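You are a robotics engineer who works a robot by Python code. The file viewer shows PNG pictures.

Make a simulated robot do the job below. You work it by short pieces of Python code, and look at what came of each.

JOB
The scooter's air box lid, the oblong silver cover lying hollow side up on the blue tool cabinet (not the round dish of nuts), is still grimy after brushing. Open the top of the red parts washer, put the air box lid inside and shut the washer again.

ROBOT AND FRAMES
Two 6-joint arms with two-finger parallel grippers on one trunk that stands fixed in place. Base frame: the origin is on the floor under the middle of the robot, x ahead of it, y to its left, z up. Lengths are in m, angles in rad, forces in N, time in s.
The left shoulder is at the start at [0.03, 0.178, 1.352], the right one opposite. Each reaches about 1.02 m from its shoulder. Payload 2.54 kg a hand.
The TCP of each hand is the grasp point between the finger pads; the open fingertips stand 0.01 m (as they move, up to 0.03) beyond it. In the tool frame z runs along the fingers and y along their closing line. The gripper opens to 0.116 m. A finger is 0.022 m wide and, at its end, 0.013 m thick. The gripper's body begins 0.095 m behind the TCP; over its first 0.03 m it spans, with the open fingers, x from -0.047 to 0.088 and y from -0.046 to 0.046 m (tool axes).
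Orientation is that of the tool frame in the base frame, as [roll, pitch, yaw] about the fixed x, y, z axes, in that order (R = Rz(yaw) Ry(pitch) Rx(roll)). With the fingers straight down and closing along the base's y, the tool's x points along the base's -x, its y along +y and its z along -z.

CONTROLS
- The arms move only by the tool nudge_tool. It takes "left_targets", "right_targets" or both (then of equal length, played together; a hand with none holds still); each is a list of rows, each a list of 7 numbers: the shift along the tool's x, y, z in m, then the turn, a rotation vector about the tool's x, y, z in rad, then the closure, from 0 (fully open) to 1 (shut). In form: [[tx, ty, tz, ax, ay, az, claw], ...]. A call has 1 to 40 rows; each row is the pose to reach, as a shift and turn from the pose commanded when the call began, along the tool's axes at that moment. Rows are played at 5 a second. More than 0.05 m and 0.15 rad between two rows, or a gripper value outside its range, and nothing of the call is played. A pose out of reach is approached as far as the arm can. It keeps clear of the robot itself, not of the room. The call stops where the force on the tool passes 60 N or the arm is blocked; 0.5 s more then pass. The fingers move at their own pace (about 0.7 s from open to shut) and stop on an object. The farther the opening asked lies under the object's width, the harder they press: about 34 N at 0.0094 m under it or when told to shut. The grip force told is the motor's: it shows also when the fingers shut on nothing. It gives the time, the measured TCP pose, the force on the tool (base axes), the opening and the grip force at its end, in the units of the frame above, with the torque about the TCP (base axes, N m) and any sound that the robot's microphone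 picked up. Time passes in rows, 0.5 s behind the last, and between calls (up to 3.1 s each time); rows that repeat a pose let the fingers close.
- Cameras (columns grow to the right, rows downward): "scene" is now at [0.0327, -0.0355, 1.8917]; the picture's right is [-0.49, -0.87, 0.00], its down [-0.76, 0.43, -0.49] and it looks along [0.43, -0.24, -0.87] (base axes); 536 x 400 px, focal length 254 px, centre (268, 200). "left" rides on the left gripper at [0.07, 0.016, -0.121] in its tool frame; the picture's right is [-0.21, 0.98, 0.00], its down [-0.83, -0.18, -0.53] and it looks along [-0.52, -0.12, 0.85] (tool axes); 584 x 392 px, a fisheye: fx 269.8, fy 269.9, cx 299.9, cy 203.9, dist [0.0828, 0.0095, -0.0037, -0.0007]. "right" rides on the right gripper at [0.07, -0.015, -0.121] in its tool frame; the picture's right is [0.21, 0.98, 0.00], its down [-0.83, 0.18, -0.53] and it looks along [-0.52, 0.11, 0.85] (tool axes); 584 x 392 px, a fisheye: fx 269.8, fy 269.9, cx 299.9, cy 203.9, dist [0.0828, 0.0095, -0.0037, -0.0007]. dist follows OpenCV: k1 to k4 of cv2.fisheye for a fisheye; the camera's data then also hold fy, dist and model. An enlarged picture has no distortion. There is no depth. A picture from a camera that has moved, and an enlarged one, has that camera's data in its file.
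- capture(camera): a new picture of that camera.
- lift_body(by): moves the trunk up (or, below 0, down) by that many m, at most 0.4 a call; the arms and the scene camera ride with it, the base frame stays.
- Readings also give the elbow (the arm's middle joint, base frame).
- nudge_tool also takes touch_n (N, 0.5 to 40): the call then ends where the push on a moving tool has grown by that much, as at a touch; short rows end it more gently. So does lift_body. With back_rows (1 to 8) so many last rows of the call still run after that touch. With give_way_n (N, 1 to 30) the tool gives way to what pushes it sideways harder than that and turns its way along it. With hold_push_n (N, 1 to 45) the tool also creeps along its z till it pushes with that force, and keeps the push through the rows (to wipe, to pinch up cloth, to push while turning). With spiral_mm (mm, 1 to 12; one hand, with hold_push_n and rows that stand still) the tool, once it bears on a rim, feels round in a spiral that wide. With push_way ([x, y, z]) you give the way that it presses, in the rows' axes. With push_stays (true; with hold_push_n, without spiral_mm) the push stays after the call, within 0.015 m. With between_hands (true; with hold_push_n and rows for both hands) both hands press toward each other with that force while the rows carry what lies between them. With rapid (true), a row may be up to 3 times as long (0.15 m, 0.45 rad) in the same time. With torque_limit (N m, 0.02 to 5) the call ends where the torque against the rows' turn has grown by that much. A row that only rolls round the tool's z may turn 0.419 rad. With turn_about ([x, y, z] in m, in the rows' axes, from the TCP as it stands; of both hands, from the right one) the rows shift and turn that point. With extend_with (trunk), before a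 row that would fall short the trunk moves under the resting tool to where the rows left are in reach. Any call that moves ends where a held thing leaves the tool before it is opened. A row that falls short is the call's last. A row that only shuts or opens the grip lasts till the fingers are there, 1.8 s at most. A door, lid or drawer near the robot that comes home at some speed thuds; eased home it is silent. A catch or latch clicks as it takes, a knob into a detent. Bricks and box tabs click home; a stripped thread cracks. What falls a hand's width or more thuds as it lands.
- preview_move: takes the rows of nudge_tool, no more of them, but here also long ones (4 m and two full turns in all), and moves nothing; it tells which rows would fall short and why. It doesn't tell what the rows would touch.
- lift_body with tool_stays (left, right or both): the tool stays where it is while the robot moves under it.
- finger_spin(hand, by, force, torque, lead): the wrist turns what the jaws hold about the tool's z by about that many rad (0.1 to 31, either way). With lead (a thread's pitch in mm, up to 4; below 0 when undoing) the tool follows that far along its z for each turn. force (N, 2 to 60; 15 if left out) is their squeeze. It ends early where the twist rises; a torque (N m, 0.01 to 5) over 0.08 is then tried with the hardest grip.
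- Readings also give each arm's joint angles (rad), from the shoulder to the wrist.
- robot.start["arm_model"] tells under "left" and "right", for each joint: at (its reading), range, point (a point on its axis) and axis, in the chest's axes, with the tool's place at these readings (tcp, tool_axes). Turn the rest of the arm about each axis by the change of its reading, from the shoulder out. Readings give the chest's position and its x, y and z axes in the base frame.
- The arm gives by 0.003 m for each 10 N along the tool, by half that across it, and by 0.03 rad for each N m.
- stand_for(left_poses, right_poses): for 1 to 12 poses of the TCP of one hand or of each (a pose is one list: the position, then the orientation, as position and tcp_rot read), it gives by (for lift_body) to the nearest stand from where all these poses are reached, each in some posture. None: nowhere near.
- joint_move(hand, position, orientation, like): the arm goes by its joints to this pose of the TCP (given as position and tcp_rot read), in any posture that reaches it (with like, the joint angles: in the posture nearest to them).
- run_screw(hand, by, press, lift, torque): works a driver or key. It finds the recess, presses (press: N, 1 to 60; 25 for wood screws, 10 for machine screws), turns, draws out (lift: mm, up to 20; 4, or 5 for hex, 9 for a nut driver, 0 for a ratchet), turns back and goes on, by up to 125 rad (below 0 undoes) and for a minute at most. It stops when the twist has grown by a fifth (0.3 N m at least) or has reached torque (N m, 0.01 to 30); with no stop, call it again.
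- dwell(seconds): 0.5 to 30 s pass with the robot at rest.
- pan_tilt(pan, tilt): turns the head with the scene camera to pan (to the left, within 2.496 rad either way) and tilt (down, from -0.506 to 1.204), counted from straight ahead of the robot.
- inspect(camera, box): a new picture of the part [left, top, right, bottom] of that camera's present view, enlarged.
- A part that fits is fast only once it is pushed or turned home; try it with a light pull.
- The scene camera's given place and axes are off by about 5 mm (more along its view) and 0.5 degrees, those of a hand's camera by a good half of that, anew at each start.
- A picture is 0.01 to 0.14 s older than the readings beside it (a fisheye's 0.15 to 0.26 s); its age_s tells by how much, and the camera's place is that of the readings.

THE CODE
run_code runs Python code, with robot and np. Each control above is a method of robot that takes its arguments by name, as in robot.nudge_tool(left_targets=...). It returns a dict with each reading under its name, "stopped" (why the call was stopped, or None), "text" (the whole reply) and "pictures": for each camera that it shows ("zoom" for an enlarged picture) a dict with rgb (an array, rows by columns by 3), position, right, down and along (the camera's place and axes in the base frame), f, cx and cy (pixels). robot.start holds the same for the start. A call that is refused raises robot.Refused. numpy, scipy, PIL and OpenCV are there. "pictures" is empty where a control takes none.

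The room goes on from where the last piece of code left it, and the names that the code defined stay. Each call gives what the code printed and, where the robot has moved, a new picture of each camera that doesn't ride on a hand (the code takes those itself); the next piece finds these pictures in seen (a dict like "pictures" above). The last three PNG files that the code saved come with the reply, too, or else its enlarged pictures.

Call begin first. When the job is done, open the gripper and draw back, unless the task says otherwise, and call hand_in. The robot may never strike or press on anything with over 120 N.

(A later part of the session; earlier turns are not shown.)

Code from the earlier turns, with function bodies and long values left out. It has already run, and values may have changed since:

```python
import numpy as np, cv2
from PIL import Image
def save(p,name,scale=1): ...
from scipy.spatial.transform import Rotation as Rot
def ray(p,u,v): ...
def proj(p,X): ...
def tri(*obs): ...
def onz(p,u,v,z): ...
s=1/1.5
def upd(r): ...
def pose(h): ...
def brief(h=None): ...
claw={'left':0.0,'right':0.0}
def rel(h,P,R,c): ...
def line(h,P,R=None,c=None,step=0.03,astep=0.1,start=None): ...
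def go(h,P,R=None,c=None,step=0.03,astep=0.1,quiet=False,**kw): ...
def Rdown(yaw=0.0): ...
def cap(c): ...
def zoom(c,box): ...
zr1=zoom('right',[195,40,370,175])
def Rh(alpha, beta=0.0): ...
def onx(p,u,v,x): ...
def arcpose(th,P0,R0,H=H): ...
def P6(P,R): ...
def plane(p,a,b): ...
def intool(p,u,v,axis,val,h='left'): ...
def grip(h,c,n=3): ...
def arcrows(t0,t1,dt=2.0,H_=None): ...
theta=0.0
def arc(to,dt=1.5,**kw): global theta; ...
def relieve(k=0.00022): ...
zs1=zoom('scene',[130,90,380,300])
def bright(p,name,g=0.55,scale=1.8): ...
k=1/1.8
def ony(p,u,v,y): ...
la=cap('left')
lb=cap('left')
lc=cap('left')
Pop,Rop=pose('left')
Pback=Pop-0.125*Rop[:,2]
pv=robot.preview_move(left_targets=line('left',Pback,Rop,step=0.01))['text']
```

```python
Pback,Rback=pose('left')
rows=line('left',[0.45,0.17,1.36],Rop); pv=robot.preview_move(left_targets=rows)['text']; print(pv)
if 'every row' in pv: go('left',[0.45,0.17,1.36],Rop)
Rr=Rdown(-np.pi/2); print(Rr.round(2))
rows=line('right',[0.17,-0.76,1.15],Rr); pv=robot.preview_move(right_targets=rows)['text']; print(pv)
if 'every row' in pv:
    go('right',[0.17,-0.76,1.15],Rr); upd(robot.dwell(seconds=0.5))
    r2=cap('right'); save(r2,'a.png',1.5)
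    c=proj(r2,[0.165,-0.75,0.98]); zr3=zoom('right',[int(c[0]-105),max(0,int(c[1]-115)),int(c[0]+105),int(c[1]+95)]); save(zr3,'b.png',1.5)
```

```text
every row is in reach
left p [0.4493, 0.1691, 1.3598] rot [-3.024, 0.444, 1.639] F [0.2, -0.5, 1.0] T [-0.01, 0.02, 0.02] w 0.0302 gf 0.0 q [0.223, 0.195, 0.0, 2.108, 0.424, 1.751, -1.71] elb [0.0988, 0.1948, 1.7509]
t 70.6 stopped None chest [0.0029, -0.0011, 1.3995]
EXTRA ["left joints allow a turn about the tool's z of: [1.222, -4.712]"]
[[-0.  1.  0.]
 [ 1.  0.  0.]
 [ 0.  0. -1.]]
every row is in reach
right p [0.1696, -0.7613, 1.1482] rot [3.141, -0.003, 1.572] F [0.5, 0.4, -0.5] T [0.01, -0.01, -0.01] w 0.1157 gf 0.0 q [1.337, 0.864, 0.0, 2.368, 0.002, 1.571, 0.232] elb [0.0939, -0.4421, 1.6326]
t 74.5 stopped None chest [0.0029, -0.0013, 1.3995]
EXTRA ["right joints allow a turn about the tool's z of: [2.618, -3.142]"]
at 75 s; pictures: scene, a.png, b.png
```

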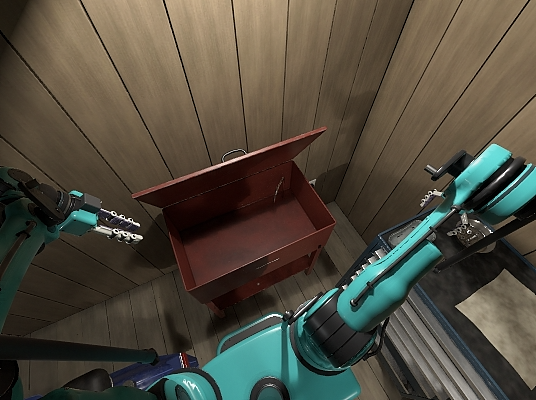

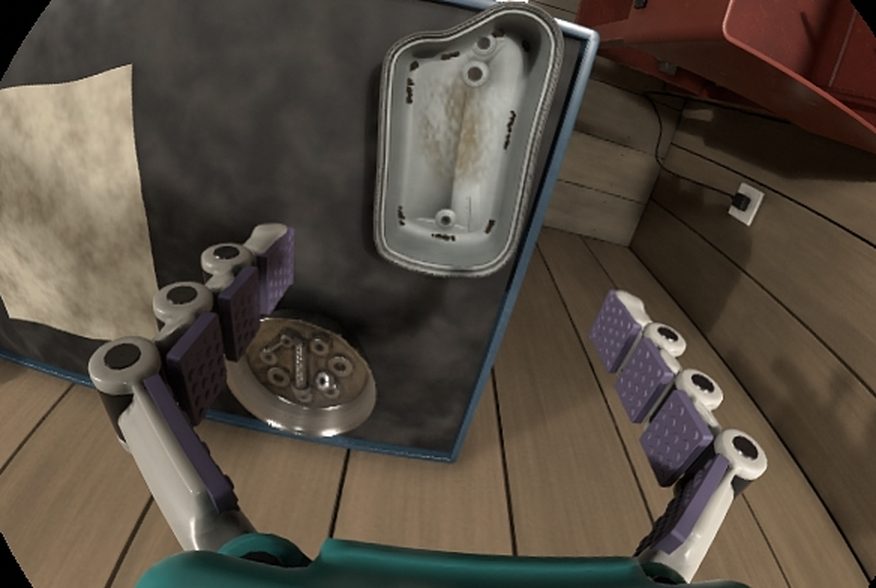

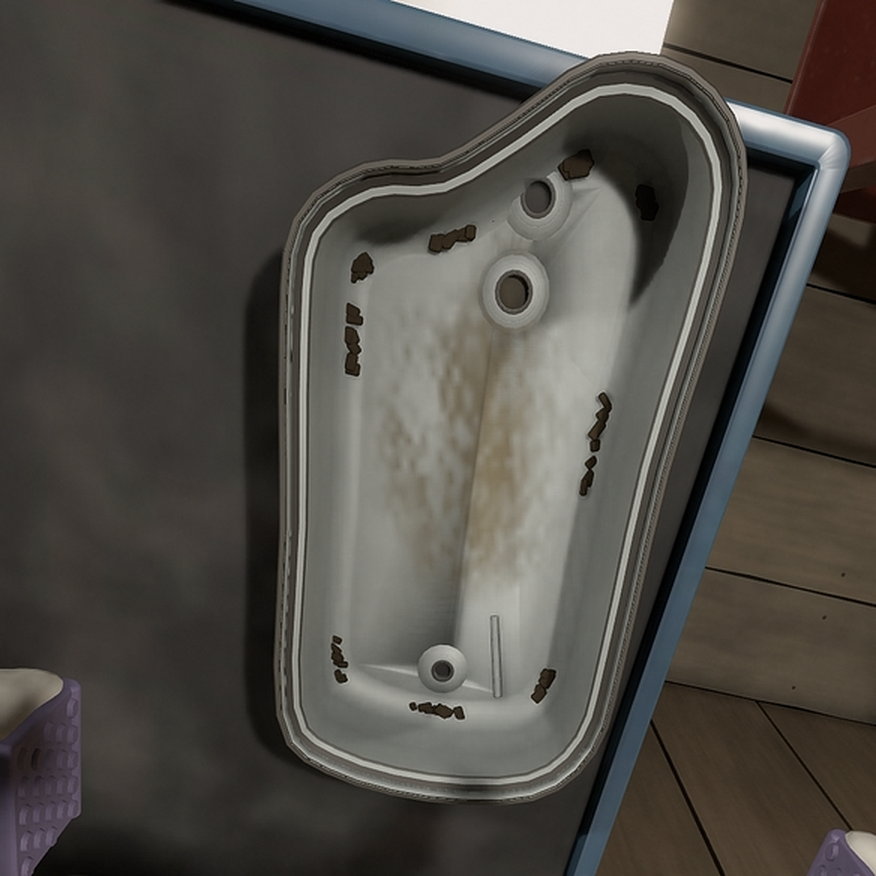

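```python
r=upd(robot.lift_body(by=-0.15,tool_stays='right')); brief()
go('right',[0.07,-0.79,1.13],Rr); upd(robot.dwell(seconds=0.5))
r3=cap('right'); save(r3,'a.png',1.5)
c=proj(r3,[0.165,-0.75,0.98]); print(c); zr4=zoom('right',[int(c[0]-110),max(0,int(c[1]-115)),int(c[0]+110),int(c[1]+105)]); save(zr4,'b.png',1.5)
```

```text
left p [0.4481, 0.1697, 1.2094] rot [-3.024, 0.444, 1.639] F [-0.5, -0.5, -0.2] T [-0.02, -0.01, 0.0] w 0.0302 gf 0.1 q [0.225, 0.201, 0.0, 2.117, 0.424, 1.752, -1.712] elb [0.0989, 0.1951, 1.6]
right p [0.1708, -0.7605, 1.1511] rot [-3.14, -0.005, 1.57] F [0.2, 0.0, -0.4] T [0.03, 0.0, -0.02] w 0.1157 gf 0.0 q [1.337, 0.618, 0.0, 2.03, 0.002, 1.573, 0.236] elb [0.077, -0.3773, 1.5411]
t 78.1 stopped None chest [0.0025, -0.0018, 1.2526]
right p [0.0698, -0.7897, 1.1297] rot [3.139, 0.007, 1.569] F [0.3, 0.0, -0.1] T [0.03, -0.01, -0.02] w 0.1157 gf 0.0 q [1.51, 0.674, 0.0, 2.061, 0.003, 1.562, 0.063] elb [0.0463, -0.3977, 1.5305]
t 79.6 stopped None chest [0.0025, -0.0018, 1.2525]
EXTRA ["right joints allow a turn about the tool's z of: [2.793, -2.967]"]
[400.23182302 107.11029038]
at 80 s; pictures: scene, a.png, b.png
```

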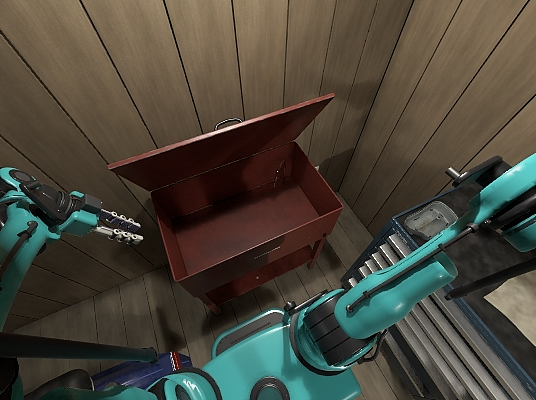

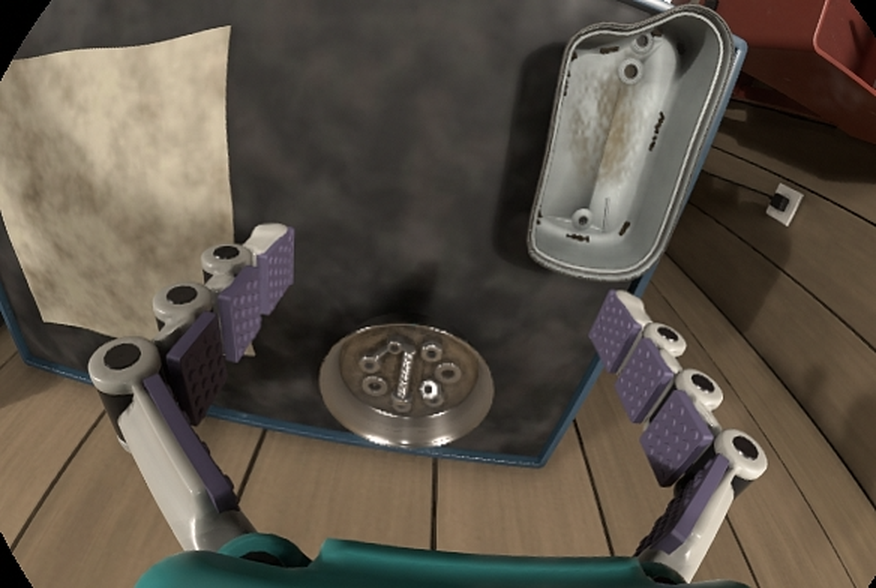

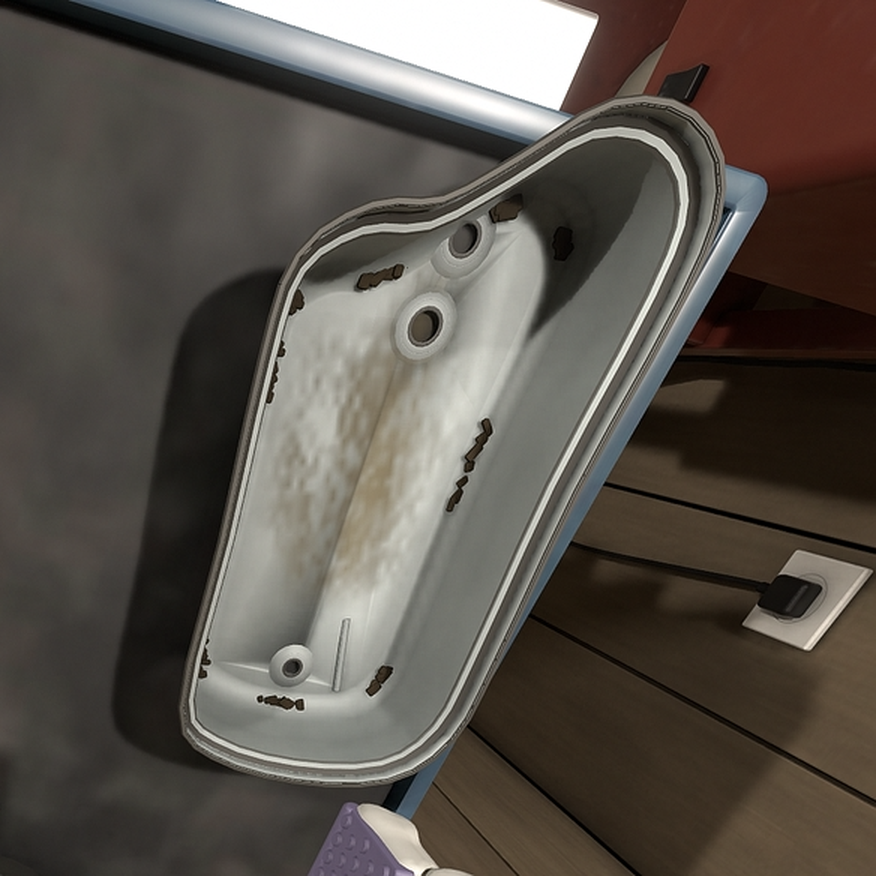

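```python
print('hole big',tri((zr3,513*s,292*s),(zr4,425*s,326*s)),tri((zr3,513*s,292*s),(zr4,425*s,326*s),(zr1,626*s,495*s)))
print('hole small',tri((zr3,442*s,670*s),(zr4,292*s,667*s)))
print('grime',tri((zr3,590*s,463*s),(zr4,463*s,480*s)))
print('notch white',tri((zr3,440*s,190*s),(zr4,430*s,226*s)))
print('cloth corner',tri((r2,132*s,65*s),(r3,230*s,26*s)))
print('cab corner',tri((zr3,835*s,150*s),(zr4,756*s,186*s)))
def lineint(a,b,y):
    A=np.array([[a[0][0],a[0][2]],[b[0][0],b[0][2]]]);bb=np.array([a[1]-a[0][1]*y,b[1]-b[0][1]*y]);return np.linalg.solve(A,bb).round(4)
print('right white',lineint(plane(zr3,(673,380),(622,630)),plane(zr4,(605,385),(487,640)),-0.76))
print('left white',lineint(plane(zr3,(302,400),(301,600)),plane(zr4,(255,440),(219,610)),-0.76))
# top-down rectified views
def ortho(p,z,x0=0.08,x1=0.26,y0=-0.88,y1=-0.62,res=0.0004):
    xs=np.arange(x0,x1,res);ys=np.arange(y1,y0,-res);X,Y=np.meshgrid(xs,ys)
    D=np.stack([X,Y,np.full_like(X,z)],-1)-p['position']
    a=D@p['along'];u=p['cx']+p['f']*(D@p['right'])/a;v=p['cy']+p['f']*(D@p['down'])/a
    im=cv2.remap(np.asarray(p['rgb']),u.astype('f4'),v.astype('f4'),cv2.INTER_LINEAR)
    for x in np.arange(np.ceil(x0*50)/50,x1,0.02):
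        i=int((x-x0)/res);cv2.line(im,(i,0),(i,12),(255,255,0),1);cv2.putText(im,'%.2f'%x,(i-14,24),0,0.35,(255,255,0))
    for y in np.arange(np.ceil(y0*50)/50,y1,0.02):
        j=int((y1-y)/res);cv2.line(im,(0,j),(12,j),(255,255,0),1);cv2.putText(im,'%.2f'%y,(14,j+4),0,0.35,(255,255,0))
    return im
Image.fromarray(np.hstack([ortho(p,1.0) for p in (zr1,zr3,zr4)])).save('a.png')
```

```text
hole big (array([ 0.1723, -0.6861,  0.9636]), [0.0003, 0.0003]) (array([ 0.1719, -0.6869,  0.9622]), [0.0008, 0.0014, 0.0022])
hole small (array([ 0.1759, -0.7998,  0.9625]), [0.0003, 0.0003])
grime (array([ 0.2066, -0.7242,  0.9638]), [0.0006, 0.0006])
notch white (array([ 0.1481, -0.6701,  0.9997]), [0.0003, 0.0003])
cloth corner (array([-0.0996, -0.7102,  0.9638]), [0.0006, 0.0006])
cab corner (array([ 0.2461, -0.6371,  0.9689]), [0.001, 0.001])
right white [0.225  0.9916]
left white [0.1265 0.9999]
at 80 s; pictures: a.png
```

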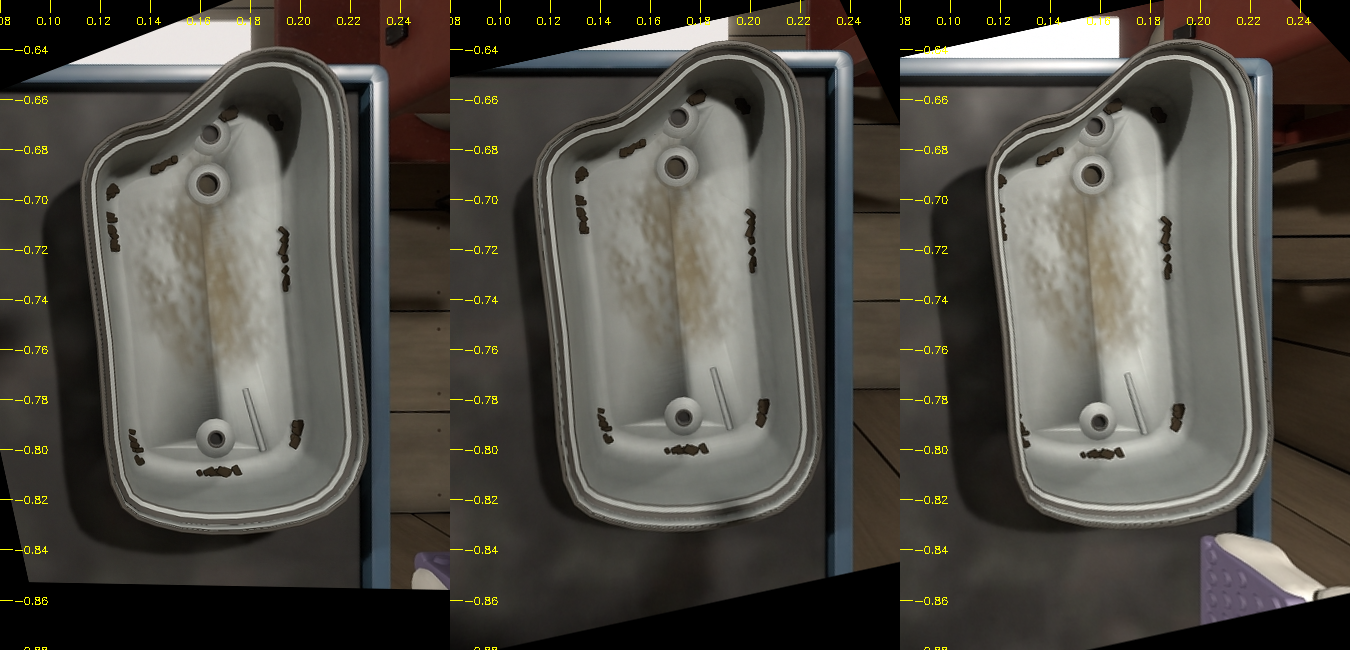

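```python
Rp=Rot.from_euler('z',np.radians(4.7)).as_matrix()@Rot.from_euler('y',np.radians(-4)).as_matrix()@Rr
print(Rp.round(3))
W=np.array([0.123,-0.742,1.0])
Pp=W-0.010*Rp[:,2]
go('right',Pp-0.055*Rp[:,2],Rp,c=0.65,step=0.02); upd(robot.dwell(seconds=0.5)); brief('right')
r4=cap('right'); im=r4['rgb'].copy()
for dy in np.linspace(-0.04,0.04,5):
    u,v=proj(r4,W+dy*Rp[:,0]); cv2.circle(im,(int(round(u)),int(round(v))),1,(0,255,0),-1)
Image.fromarray(im).resize((1168,784),Image.LANCZOS).save('a.png')
```

```text
[[-0.082  0.994  0.07 ]
 [ 0.997  0.082  0.006]
 [-0.     0.07  -0.998]]
right p [0.1184, -0.7425, 1.0662] rot [3.07, -0.001, 1.653] F [-0.2, 0.3, 0.2] T [0.01, -0.03, -0.04] w 0.0409 gf 0.0 q [1.449, 0.682, 0.0, 2.292, 0.072, 1.567, 0.042] elb [0.0578, -0.3991, 1.5296]
t 81.6 stopped None chest [0.0024, -0.0018, 1.2525]
EXTRA ["right joints allow a turn about the tool's z of: [2.967, -2.967]"]
right p [0.1185, -0.7424, 1.0662] rot [3.07, -0.001, 1.653] F [-0.7, 0.5, -0.4] T [-0.01, 0.04, 0.0] w 0.0409 gf 0.0 q [1.449, 0.684, 0.0, 2.292, 0.073, 1.569, 0.04] elb [0.0578, -0.3991, 1.5296]
t 82.1 stopped None chest [0.0024, -0.0018, 1.2525]
at 82 s; pictures: scene, a.png
```

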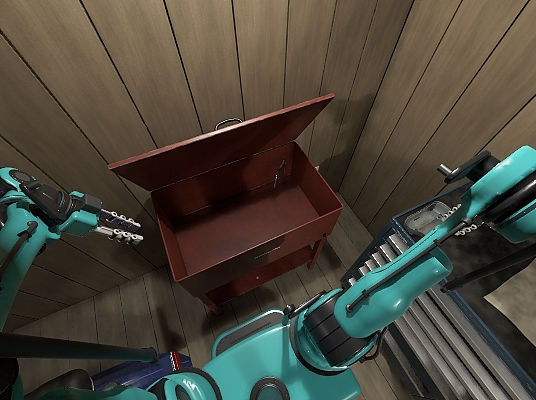

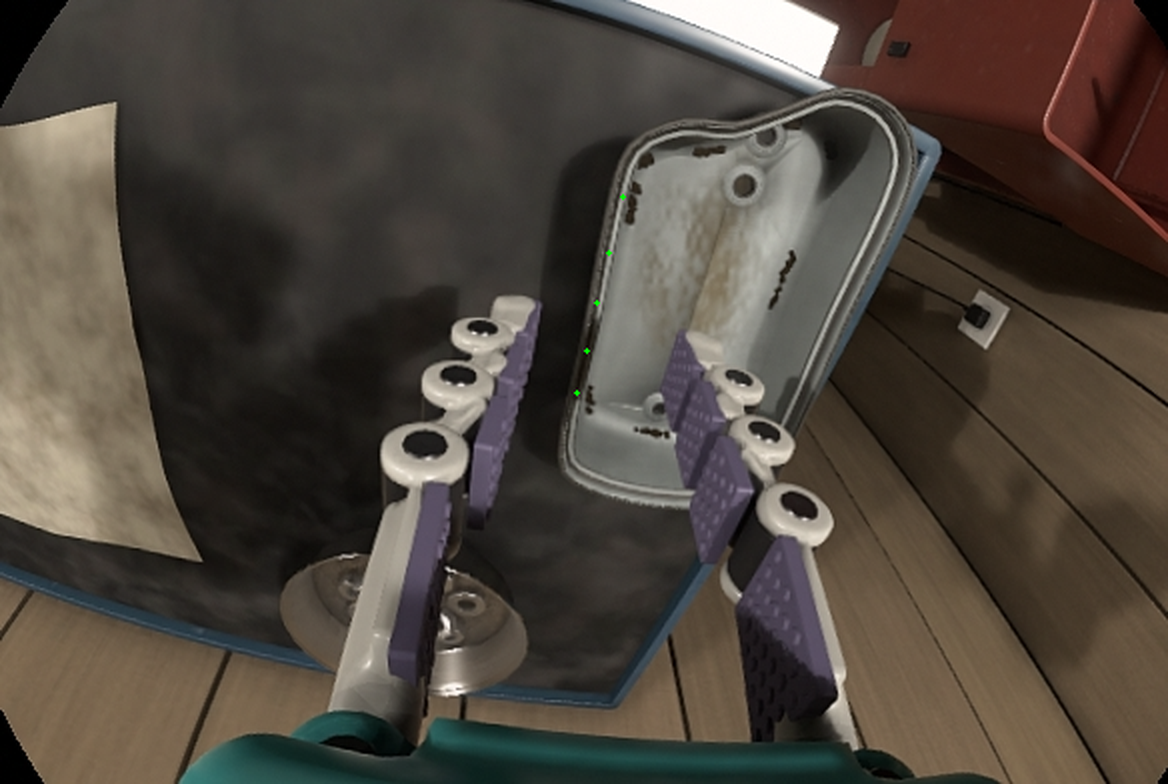

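```python
r=go('right',Pp,Rp,step=0.005,touch_n=4)
ra=cap('right'); save(ra,'a.png',1.5)
if r['stopped'] is None:
    rows=[[0,0,0,0,0,0,c] for c in (0.72,0.8,0.86,0.92,1.0,1.0,1.0)]
    claw['right']=1.0
    r=upd(robot.nudge_tool(right_targets=rows)); brief('right')
    rb=cap('right'); save(rb,'b.png',1.5)
```

```text
right p [0.1226, -0.7425, 1.0103] rot [3.07, -0.001, 1.653] F [-1.0, 0.2, 0.2] T [0.02, -0.02, 0.01] w 0.0409 gf 0.0 q [1.442, 0.794, 0.0, 2.417, 0.073, 1.567, 0.047] elb [0.0631, -0.4283, 1.5007]
t 84.9 stopped None chest [0.0024, -0.002, 1.2525]
EXTRA ["right joints allow a turn about the tool's z of: [2.967, -2.967]"]
right p [0.1238, -0.742, 1.0113] rot [3.059, 0.0, 1.654] F [0.3, 1.7, 2.9] T [0.13, -0.42, 0.03] w 0.0081 gf 33.9 q [1.445, 0.794, 0.0, 2.417, 0.084, 1.564, 0.042] elb [0.0641, -0.4268, 1.5024]
t 87.5 stopped None chest [0.0024, -0.0013, 1.2525]
at 88 s; pictures: scene, a.png, b.png
```

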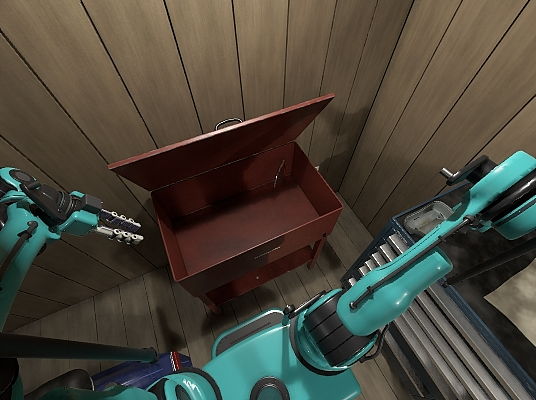

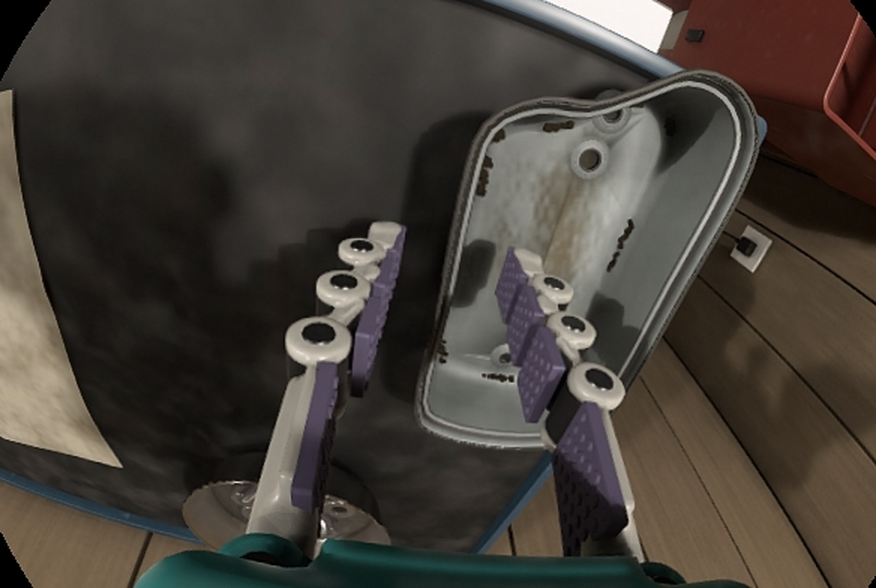

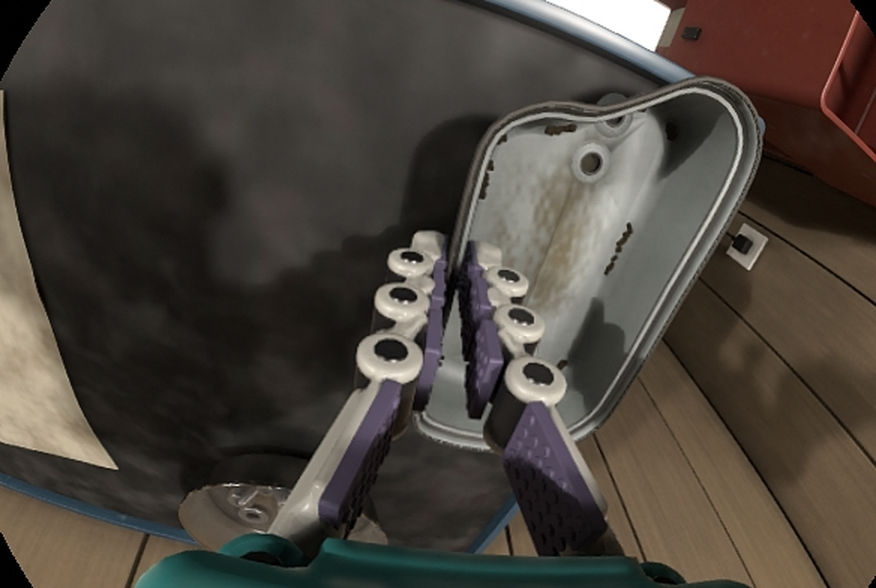

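```python
p,R=pose('right')
go('right',p+[0,0,0.03],R,step=0.004)
go('right',p+[0,0,0.09],R,step=0.012)
upd(robot.dwell(seconds=1.0)); brief('right')
rc=cap('right'); save(rc,'a.png',1.5)
zs=zoom('scene',[380,160,500,260]); save(zs,'b.png',1.5)
```

```text
right p [0.1216, -0.7428, 1.04] rot [3.071, 0.0, 1.653] F [0.0, -0.2, -1.1] T [0.07, 0.04, -0.02] w 0.0067 gf 33.5 q [1.442, 0.733, 0.0, 2.351, 0.072, 1.566, 0.047] elb [0.0623, -0.4108, 1.5162]
t 89.7 stopped None chest [0.0024, -0.0021, 1.2525]
EXTRA ["right joints allow a turn about the tool's z of: [2.967, -2.967]"]
right p [0.1257, -0.7413, 1.1022] rot [3.064, 0.0, 1.653] F [-0.4, 0.4, -2.1] T [-0.01, 0.11, 0.0] w 0.0067 gf 34.0 q [1.44, 0.618, 0.0, 2.206, 0.08, 1.564, 0.049] elb [0.0585, -0.3804, 1.5428]
t 91.6 stopped None chest [0.0024, -0.002, 1.2525]
EXTRA ["right joints allow a turn about the tool's z of: [2.967, -2.967]"]
right p [0.1255, -0.7412, 1.102] rot [3.064, 0.0, 1.653] F [0.2, 0.1, -2.0] T [0.0, 0.04, -0.01] w 0.0067 gf 33.3 q [1.44, 0.618, 0.0, 2.208, 0.08, 1.566, 0.049] elb [0.0585, -0.3804, 1.5428]
t 92.6 stopped None chest [0.0024, -0.002, 1.2525]
at 93 s; pictures: scene, a.png, b.png
```

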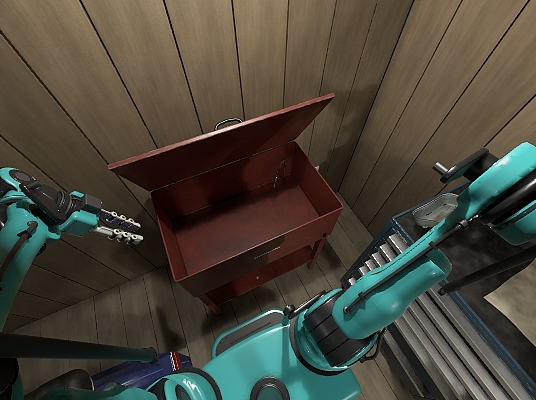

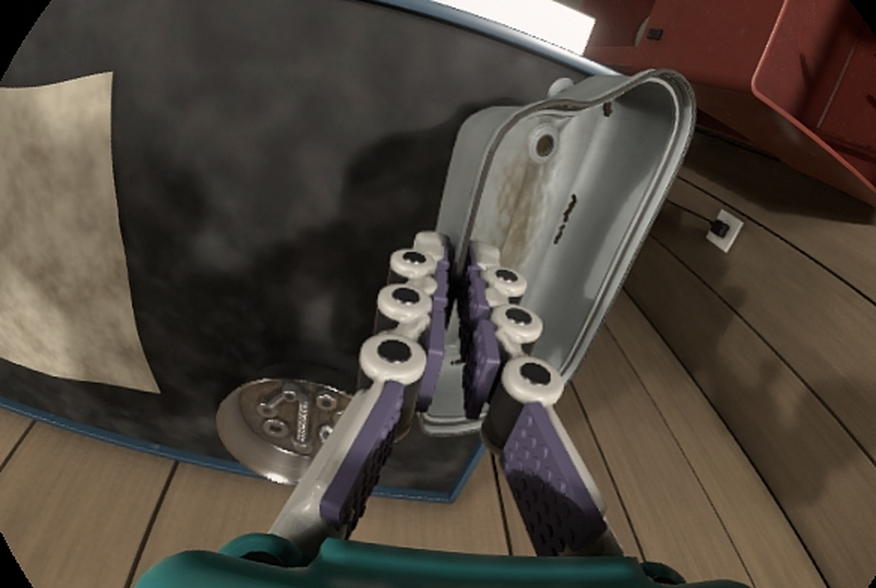

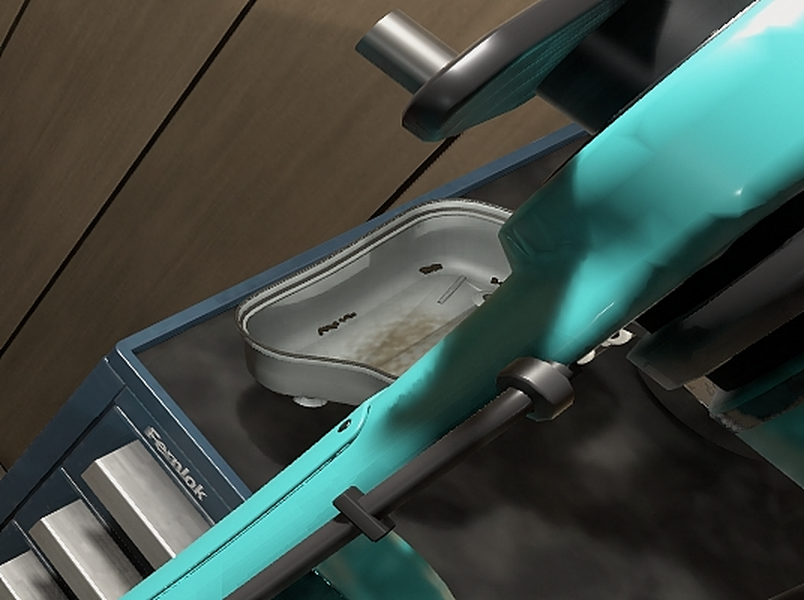

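```python
from scipy.optimize import least_squares
# model points as it lay
M={'hole':np.array([0.1723,-0.6861,0.9636]),'grime':np.array([0.2066,-0.7242,0.9638]),'notch':np.array([0.1481,-0.6701,0.9997]),
   'g2':tri((zr3,646*s,203*s),(zr4,562*s,244*s))[0]}
print(M)
rimpx=[(440,190),(400,189),(350,200),(312,235),(303,300),(302,400),(301,600),(301,690),(325,740),(400,773),(470,781),(540,768),(585,725),(622,630),(673,380),(705,250),(717,170),(690,108),(640,89),(590,97),(520,143)]
rim=np.array([onz(zr3,u*s,v*s,0.998) for u,v in rimpx])
obs={'hole':(544,146),'grime':(560,230),'g2':(609,109)}
def fit(pic,obs,rimobs,x0):
    def f(x):
        Rm=Rot.from_rotvec(x[:3]).as_matrix();T=lambda X:Rm@(X-W)+W+x[3:]
        res=[]
        for k,(u,v) in obs.items(): res+=list(proj(pic,T(M[k]))-np.array([u,v])*s)
        pr=np.array([proj(pic,T(X)) for X in rim]);a=pr;b=np.roll(pr,-1,0)
        for u,v in rimobs:
            q=np.array([u,v])*s;t=np.clip(((q-a)*(b-a)).sum(1)/((b-a)**2).sum(1),0,1);res.append(np.min(np.linalg.norm(a+(b-a)*t[:,None]-q,axis=1)))
        return res
    o=least_squares(f,x0);return o.x,np.abs(o.fun).max()
x,e=fit(rc,obs,[(492,160),(474,235),(510,122),(660,80),(680,115),(640,222),(590,320),(565,372),(440,425)],[0,0.35,0,0,0,0.09]);print(np.degrees(x[:3]),x[3:],e)
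upd(robot.dwell(seconds=3.0)); brief('right')
rd=cap('right'); 
Image.fromarray(np.hstack([rc['rgb'][20:320,250:500],rd['rgb'][20:320,250:500]])).resize((1250,750),Image.LANCZOS).save('a.png')
```

```text
{'hole': array([ 0.1723, -0.6861,  0.9636]), 'grime': array([ 0.2066, -0.7242,  0.9638]), 'notch': array([ 0.1481, -0.6701,  0.9997]), 'g2': array([ 0.2027, -0.6585,  0.9631])}
[-3.78902224 25.21348148 -3.62363401] [0.00412891 0.00363364 0.10044957] 2.41350615938004
right p [0.1255, -0.7412, 1.102] rot [3.064, 0.0, 1.653] F [0.2, -0.6, -1.9] T [0.02, 0.08, 0.0] w 0.0067 gf 34.0 q [1.44, 0.618, 0.0, 2.208, 0.08, 1.566, 0.049] elb [0.0585, -0.3804, 1.5428]
t 95.6 stopped None chest [0.0024, -0.002, 1.2525]
at 96 s; pictures: scene, a.png
```

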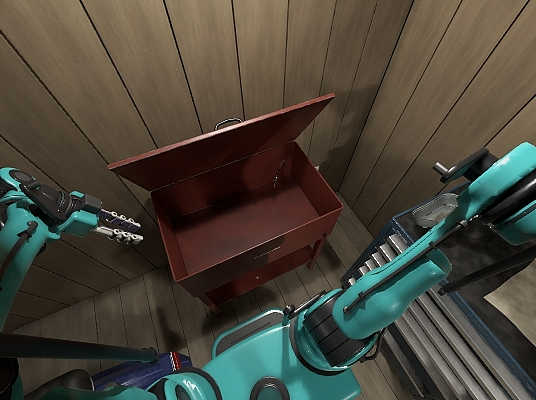

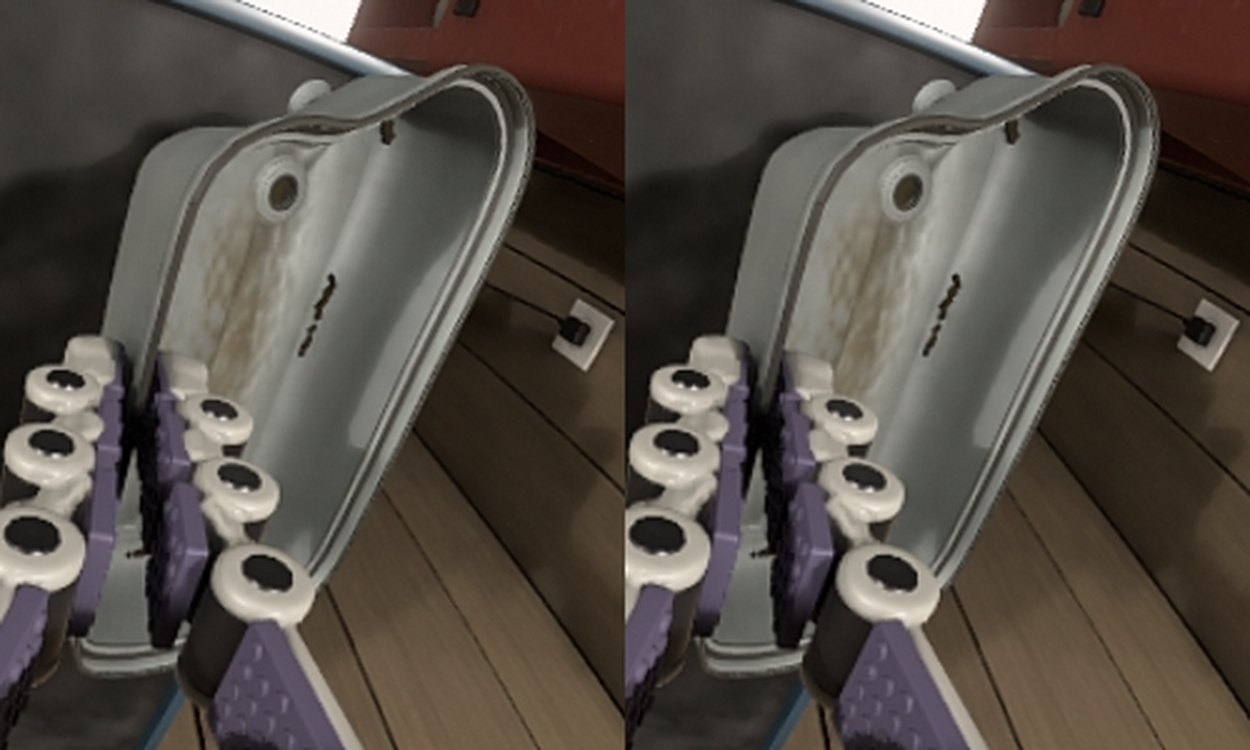

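```python
p,R=pose('right')
Rm=Rot.from_rotvec(x[:3]).as_matrix()
Robj_t=R.T@Rm              # object (as it lay) in tool axes
tobj=R.T@(W+x[3:]-p)
def objpts(P,Rt):
    pts=np.vstack([rim,np.column_stack([0.172+(rim[:,0]-0.172)*0.85,-0.74+(rim[:,1]+0.74)*0.88,np.full(len(rim),0.955)])])
    return P+(Rt@(Robj_t@(pts-W).T+tobj[:,None])).T
Rlevel=Rot.from_euler('z',np.radians(85)).as_matrix()@Robj_t.T
print(Rlevel.round(2), np.degrees(Rot.from_matrix(Rlevel).as_euler('xyz')))
o=objpts(np.zeros(3),Rlevel);print(o.min(0),o.max(0)); o=objpts(np.zeros(3),R);print(o.min(0),o.max(0))
go('right',p+[0,0,0.03],R,step=0.015)
rows=line('right',[0.42,-0.30,1.10],Rlevel,step=0.02,astep=0.06); pv=robot.preview_move(right_targets=rows)['text']; print(len(rows),pv)
print(robot.stand_for(right_poses=[P6([0.62,-0.25,0.62],Rlevel),P6([0.53,-0.27,0.95],Rlevel)])['text'])
```

```text
[[-1.   -0.05 -0.04]
 [-0.06  0.87  0.5 ]
 [ 0.01  0.5  -0.87]] [ 150.07548954   -0.85809137 -176.41144679]
[-0.09649959  0.00177129 -0.04556085] [ 0.0837048   0.10089338 -0.00256085]
[-0.01236236 -0.08326732 -0.08336529] [ 0.09094336  0.0971355  -0.00228902]
right p [0.1256, -0.7425, 1.1307] rot [3.064, 0.0, 1.653] F [-0.7, 0.0, -1.4] T [0.0, 0.07, 0.01] w 0.0067 gf 33.6 q [1.44, 0.572, 0.0, 2.131, 0.08, 1.564, 0.049] elb [0.0553, -0.3693, 1.5535]
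t 96.9 stopped None chest [0.0024, -0.002, 1.2525]
EXTRA ["right joints allow a turn about the tool's z of: [2.967, -2.967]"]
27 every row is in reach
by: -0.2
at 97 s; pictures: scene
```

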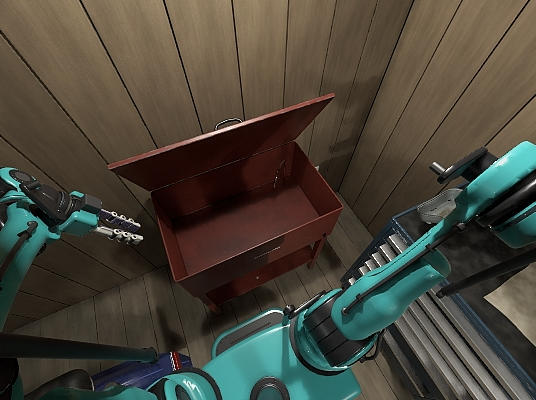

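```python
r=go('right',[0.42,-0.30,1.10],Rlevel,step=0.016,astep=0.05)
if r['stopped'] is None:
    r=upd(robot.lift_body(by=-0.22,tool_stays='both')); brief()
save(cap('right'),'a.png',1.5); save(cap('left'),'b.png',1.5)
```

```text
right p [0.4181, -0.2976, 1.1025] rot [2.624, -0.01, -3.078] F [0.3, -0.2, -1.8] T [-0.09, -0.01, 0.01] w 0.0067 gf 34.4 q [0.545, 0.461, 0.0, 2.461, 0.433, 1.862, -0.539] elb [0.1655, -0.2597, 1.5703]
t 104.5 stopped None chest [0.0033, -0.0008, 1.2526]
EXTRA ["right joints allow a turn about the tool's z of: [3.491, -2.443]"]
left p [0.4496, 0.1706, 1.2104] rot [-3.024, 0.444, 1.641] F [0.2, 0.6, -0.4] T [-0.01, -0.01, -0.03] w 0.0302 gf 0.0 q [0.223, 0.072, 0.0, 1.426, 0.422, 1.751, -1.712] elb [0.0543, 0.1856, 1.3851]
right p [0.4187, -0.2967, 1.1025] rot [2.62, -0.01, -3.079] F [0.2, -0.6, -1.5] T [-0.09, 0.03, 0.01] w 0.0067 gf 34.1 q [0.546, 0.122, 0.0, 1.773, 0.438, 1.864, -0.541] elb [0.0671, -0.1989, 1.382]
t 108.3 stopped None chest [0.0021, -0.0006, 1.0312]
at 108 s; pictures: scene, a.png, b.png
```

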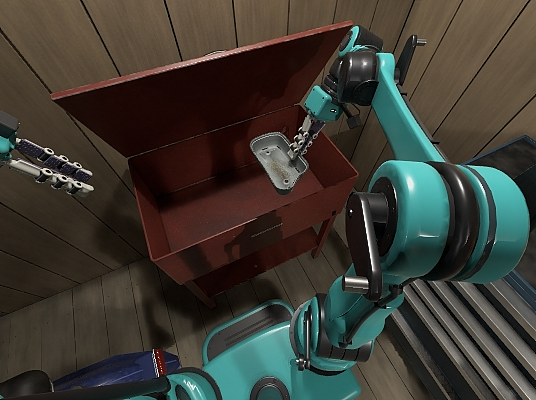

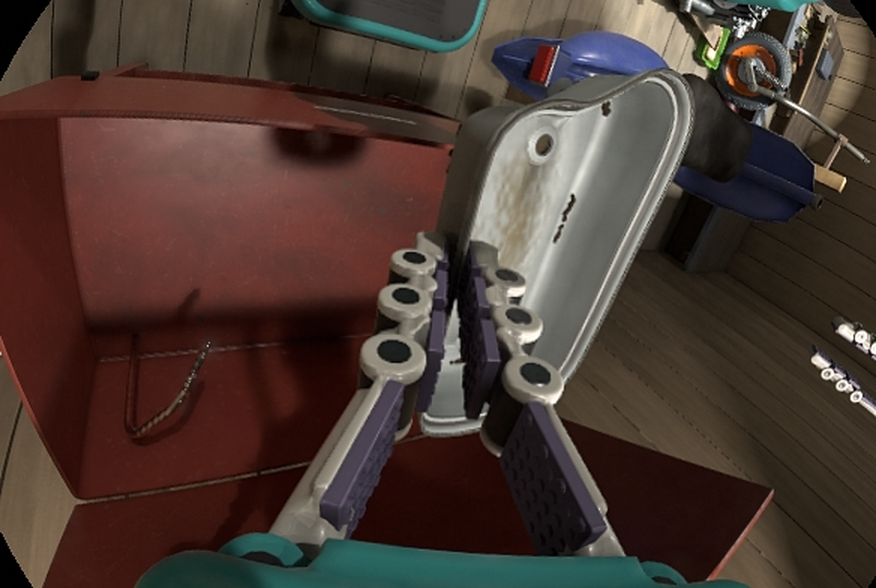

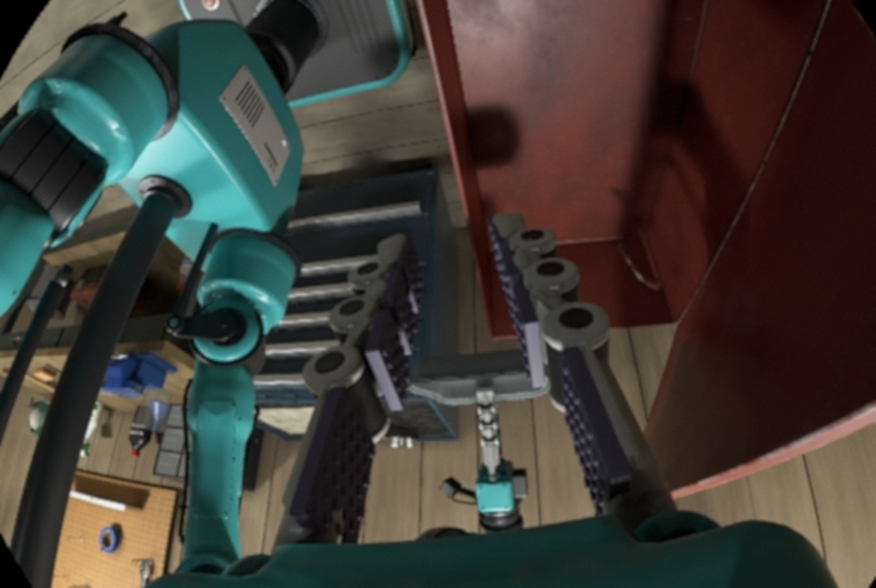

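```python
re=cap('right'); print('spout tip',tri((re,208*s,343*s),(zs1,550*k,237*k)),'pipe foot',tri((re,133*s,335*s),(zs1,587*k,238*k)), 'floor corner',tri((re,98*s,358*s),(zs1,617*k,203*k)))
grip('left',0.0)
r=go('right',[0.48,-0.22,0.97],Rlevel,step=0.02)
r=go('right',[0.54,-0.20,0.91],Rlevel,step=0.015)
save(cap('right'),'a.png',1.5); save(cap('left'),'b.png',1.5)
```

```text
spout tip (array([ 0.6784, -0.3728,  0.779 ]), [0.004, 0.004]) pipe foot (array([ 0.7905, -0.4956,  0.601 ]), [0.0025, 0.0025]) floor corner (array([ 0.8018, -0.5498,  0.6394]), [0.002, 0.002])
left p [0.4493, 0.169, 1.2098] rot [-3.021, 0.442, 1.642] F [-0.8, 0.2, -0.9] T [0.0, 0.0, 0.01] w 0.1161 gf 0.0 q [0.218, 0.073, 0.0, 1.429, 0.422, 1.751, -1.707] elb [0.0543, 0.1856, 1.3851]
t 110.4 stopped None chest [0.0021, -0.0007, 1.0312]
right p [0.4813, -0.2198, 0.9693] rot [2.618, -0.02, -3.079] F [-0.6, -0.3, -2.1] T [-0.11, -0.02, -0.02] w 0.0067 gf 33.8 q [0.342, 0.337, 0.0, 2.162, 0.483, 1.782, -0.349] elb [0.1403, -0.2153, 1.3655]
t 112.7 stopped None chest [0.0025, -0.0005, 1.0312]
EXTRA ["right joints allow a turn about the tool's z of: [3.316, -2.618]"]
right p [0.5389, -0.1988, 0.9094] rot [2.617, -0.007, -3.076] F [-0.2, -0.4, -1.4] T [-0.1, 0.03, 0.0] w 0.0067 gf 33.2 q [0.272, 0.55, 0.0, 2.265, 0.499, 1.742, -0.291] elb [0.2093, -0.2285, 1.3322]
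t 114.6 stopped None chest [0.0025, -0.0004, 1.0313]
EXTRA ["right joints allow a turn about the tool's z of: [3.142, -2.618]"]
at 115 s; pictures: scene, a.png, b.png
```

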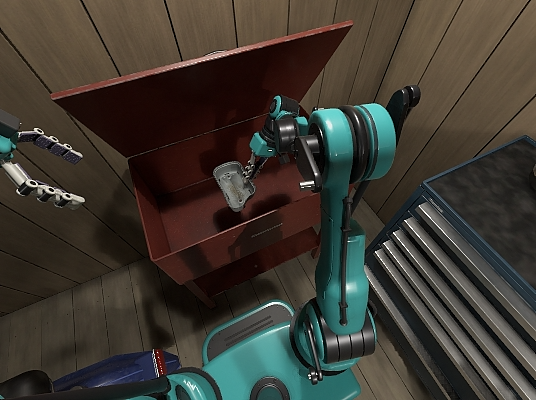

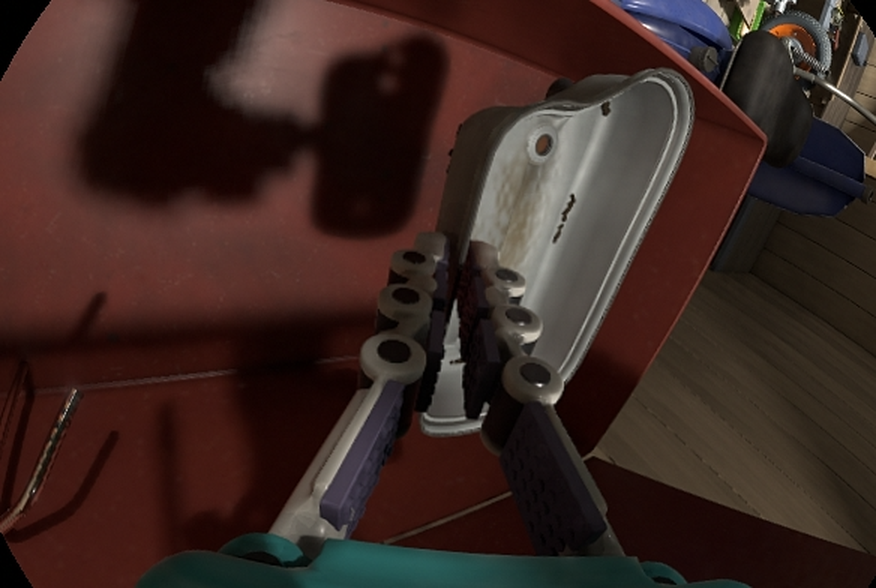

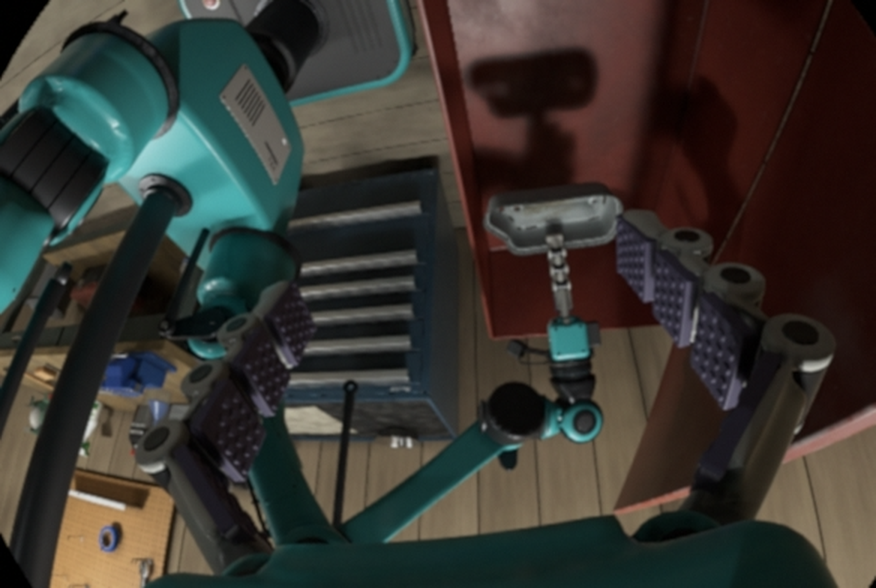

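```python
r=go('right',[0.565,-0.17,0.81],Rlevel,step=0.015)
print(robot.preview_move(right_targets=line('right',[0.605,-0.17,0.60],Rlevel))['text'])
r=go('right',[0.605,-0.17,0.725],Rlevel,step=0.012)
rf=cap('right'); save(rf,'a.png',1.5); save(cap('left'),'b.png',1.5)
```

```text
right p [0.5644, -0.1712, 0.8107] rot [2.622, -0.014, -3.076] F [-0.2, 0.3, -2.8] T [-0.14, -0.01, 0.01] w 0.0067 gf 33.7 q [0.209, 0.789, 0.0, 2.471, 0.501, 1.714, -0.234] elb [0.2751, -0.2321, 1.2827]
t 117.2 stopped None chest [0.0029, 0.0001, 1.0318]
EXTRA ["right joints allow a turn about the tool's z of: [3.142, -2.793]"]
every row is in reach
right p [0.6048, -0.1713, 0.7243] rot [2.62, -0.023, -3.076] F [0.7, -0.2, -1.9] T [-0.13, -0.01, 0.0] w 0.0067 gf 34.1 q [0.194, 1.056, 0.0, 2.525, 0.503, 1.714, -0.215] elb [0.334, -0.2386, 1.2068]
t 119.3 stopped None chest [0.0032, 0.0001, 1.0318]
EXTRA ["right joints allow a turn about the tool's z of: [3.142, -2.793]"]
at 119 s; pictures: scene, a.png, b.png
```

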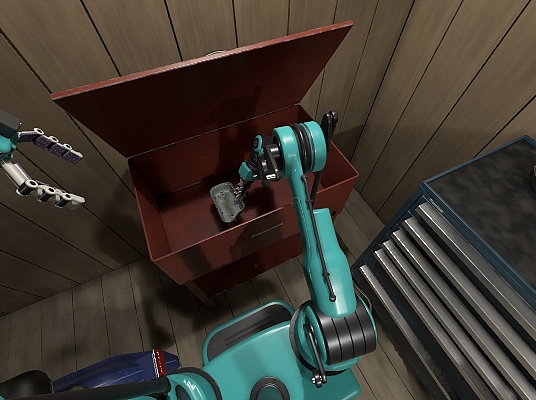

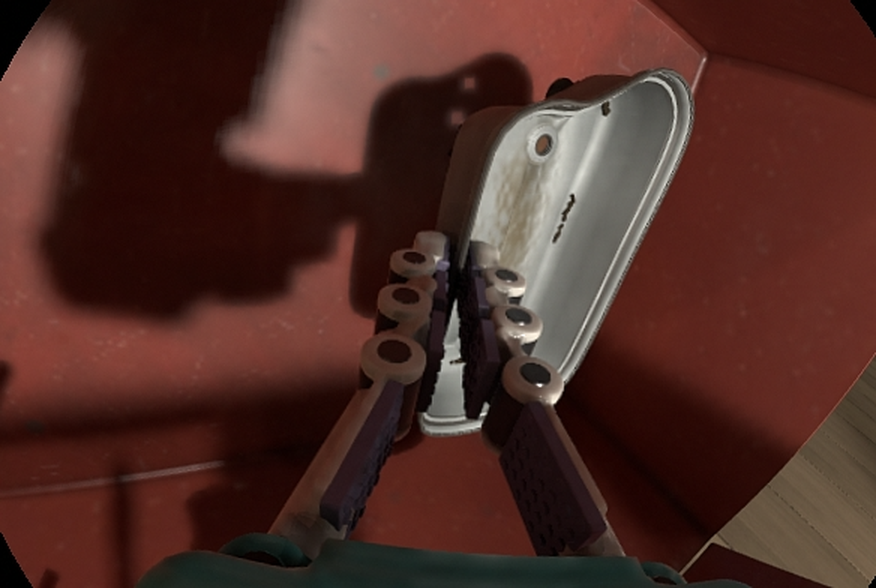

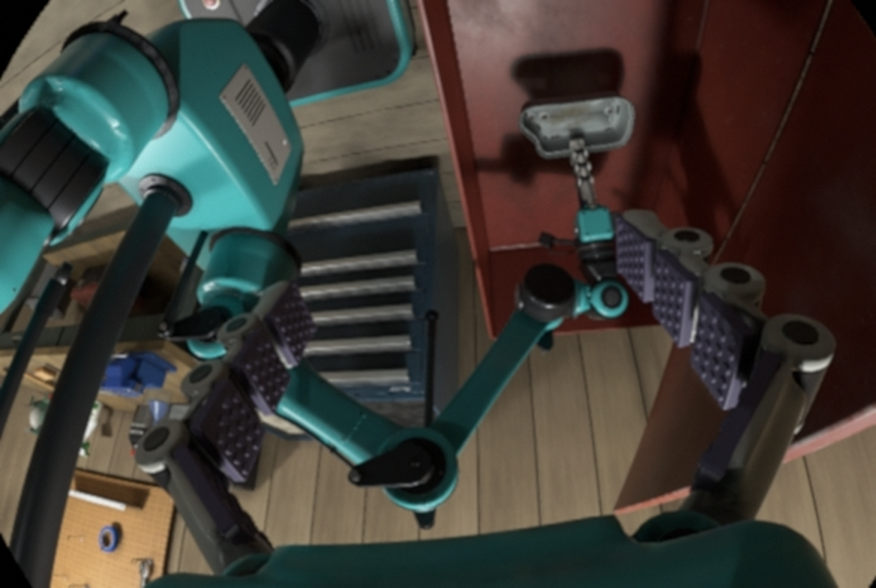

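```python
r=go('right',[0.61,-0.17,0.61],Rlevel,step=0.003,touch_n=3.0)
upd(robot.dwell(seconds=1.0)); brief('right')
rg=cap('right'); save(rg,'a.png',1.5); save(zoom('left',[320,20,450,150]),'b.png',1.3)
```

```text
right p [0.6099, -0.1706, 0.6361] rot [2.623, -0.012, -3.086] F [-0.3, 0.1, -2.0] T [-0.12, -0.01, 0.02] w 0.0067 gf 33.8 q [0.19, 1.274, 0.0, 2.63, 0.504, 1.7, -0.211] elb [0.3604, -0.2411, 1.1357]
t 126.4 stopped stopped in row 33 (right hand): the force on the tool changed by as much as was asked; the commanded pose now lies on the row's line, as far along as the tool got chest [0.0033, 0.0001, 1.0318]
EXTRA ["right joints allow a turn about the tool's z of: [3.142, -2.793]", "stopped in row 33 (right hand): the force on the tool changed by as much as was asked; the commanded pose now lies on the row's line, as far along as the tool got"]
right p [0.6097, -0.1703, 0.6364] rot [2.623, -0.012, -3.086] F [-0.1, -0.2, -1.9] T [-0.11, -0.01, 0.0] w 0.0067 gf 34.5 q [0.19, 1.272, 0.0, 2.632, 0.504, 1.698, -0.209] elb [0.3604, -0.2411, 1.1357]
t 127.4 stopped None chest [0.0032, 0.0001, 1.0318]
at 127 s; pictures: scene, a.png, b.png
```

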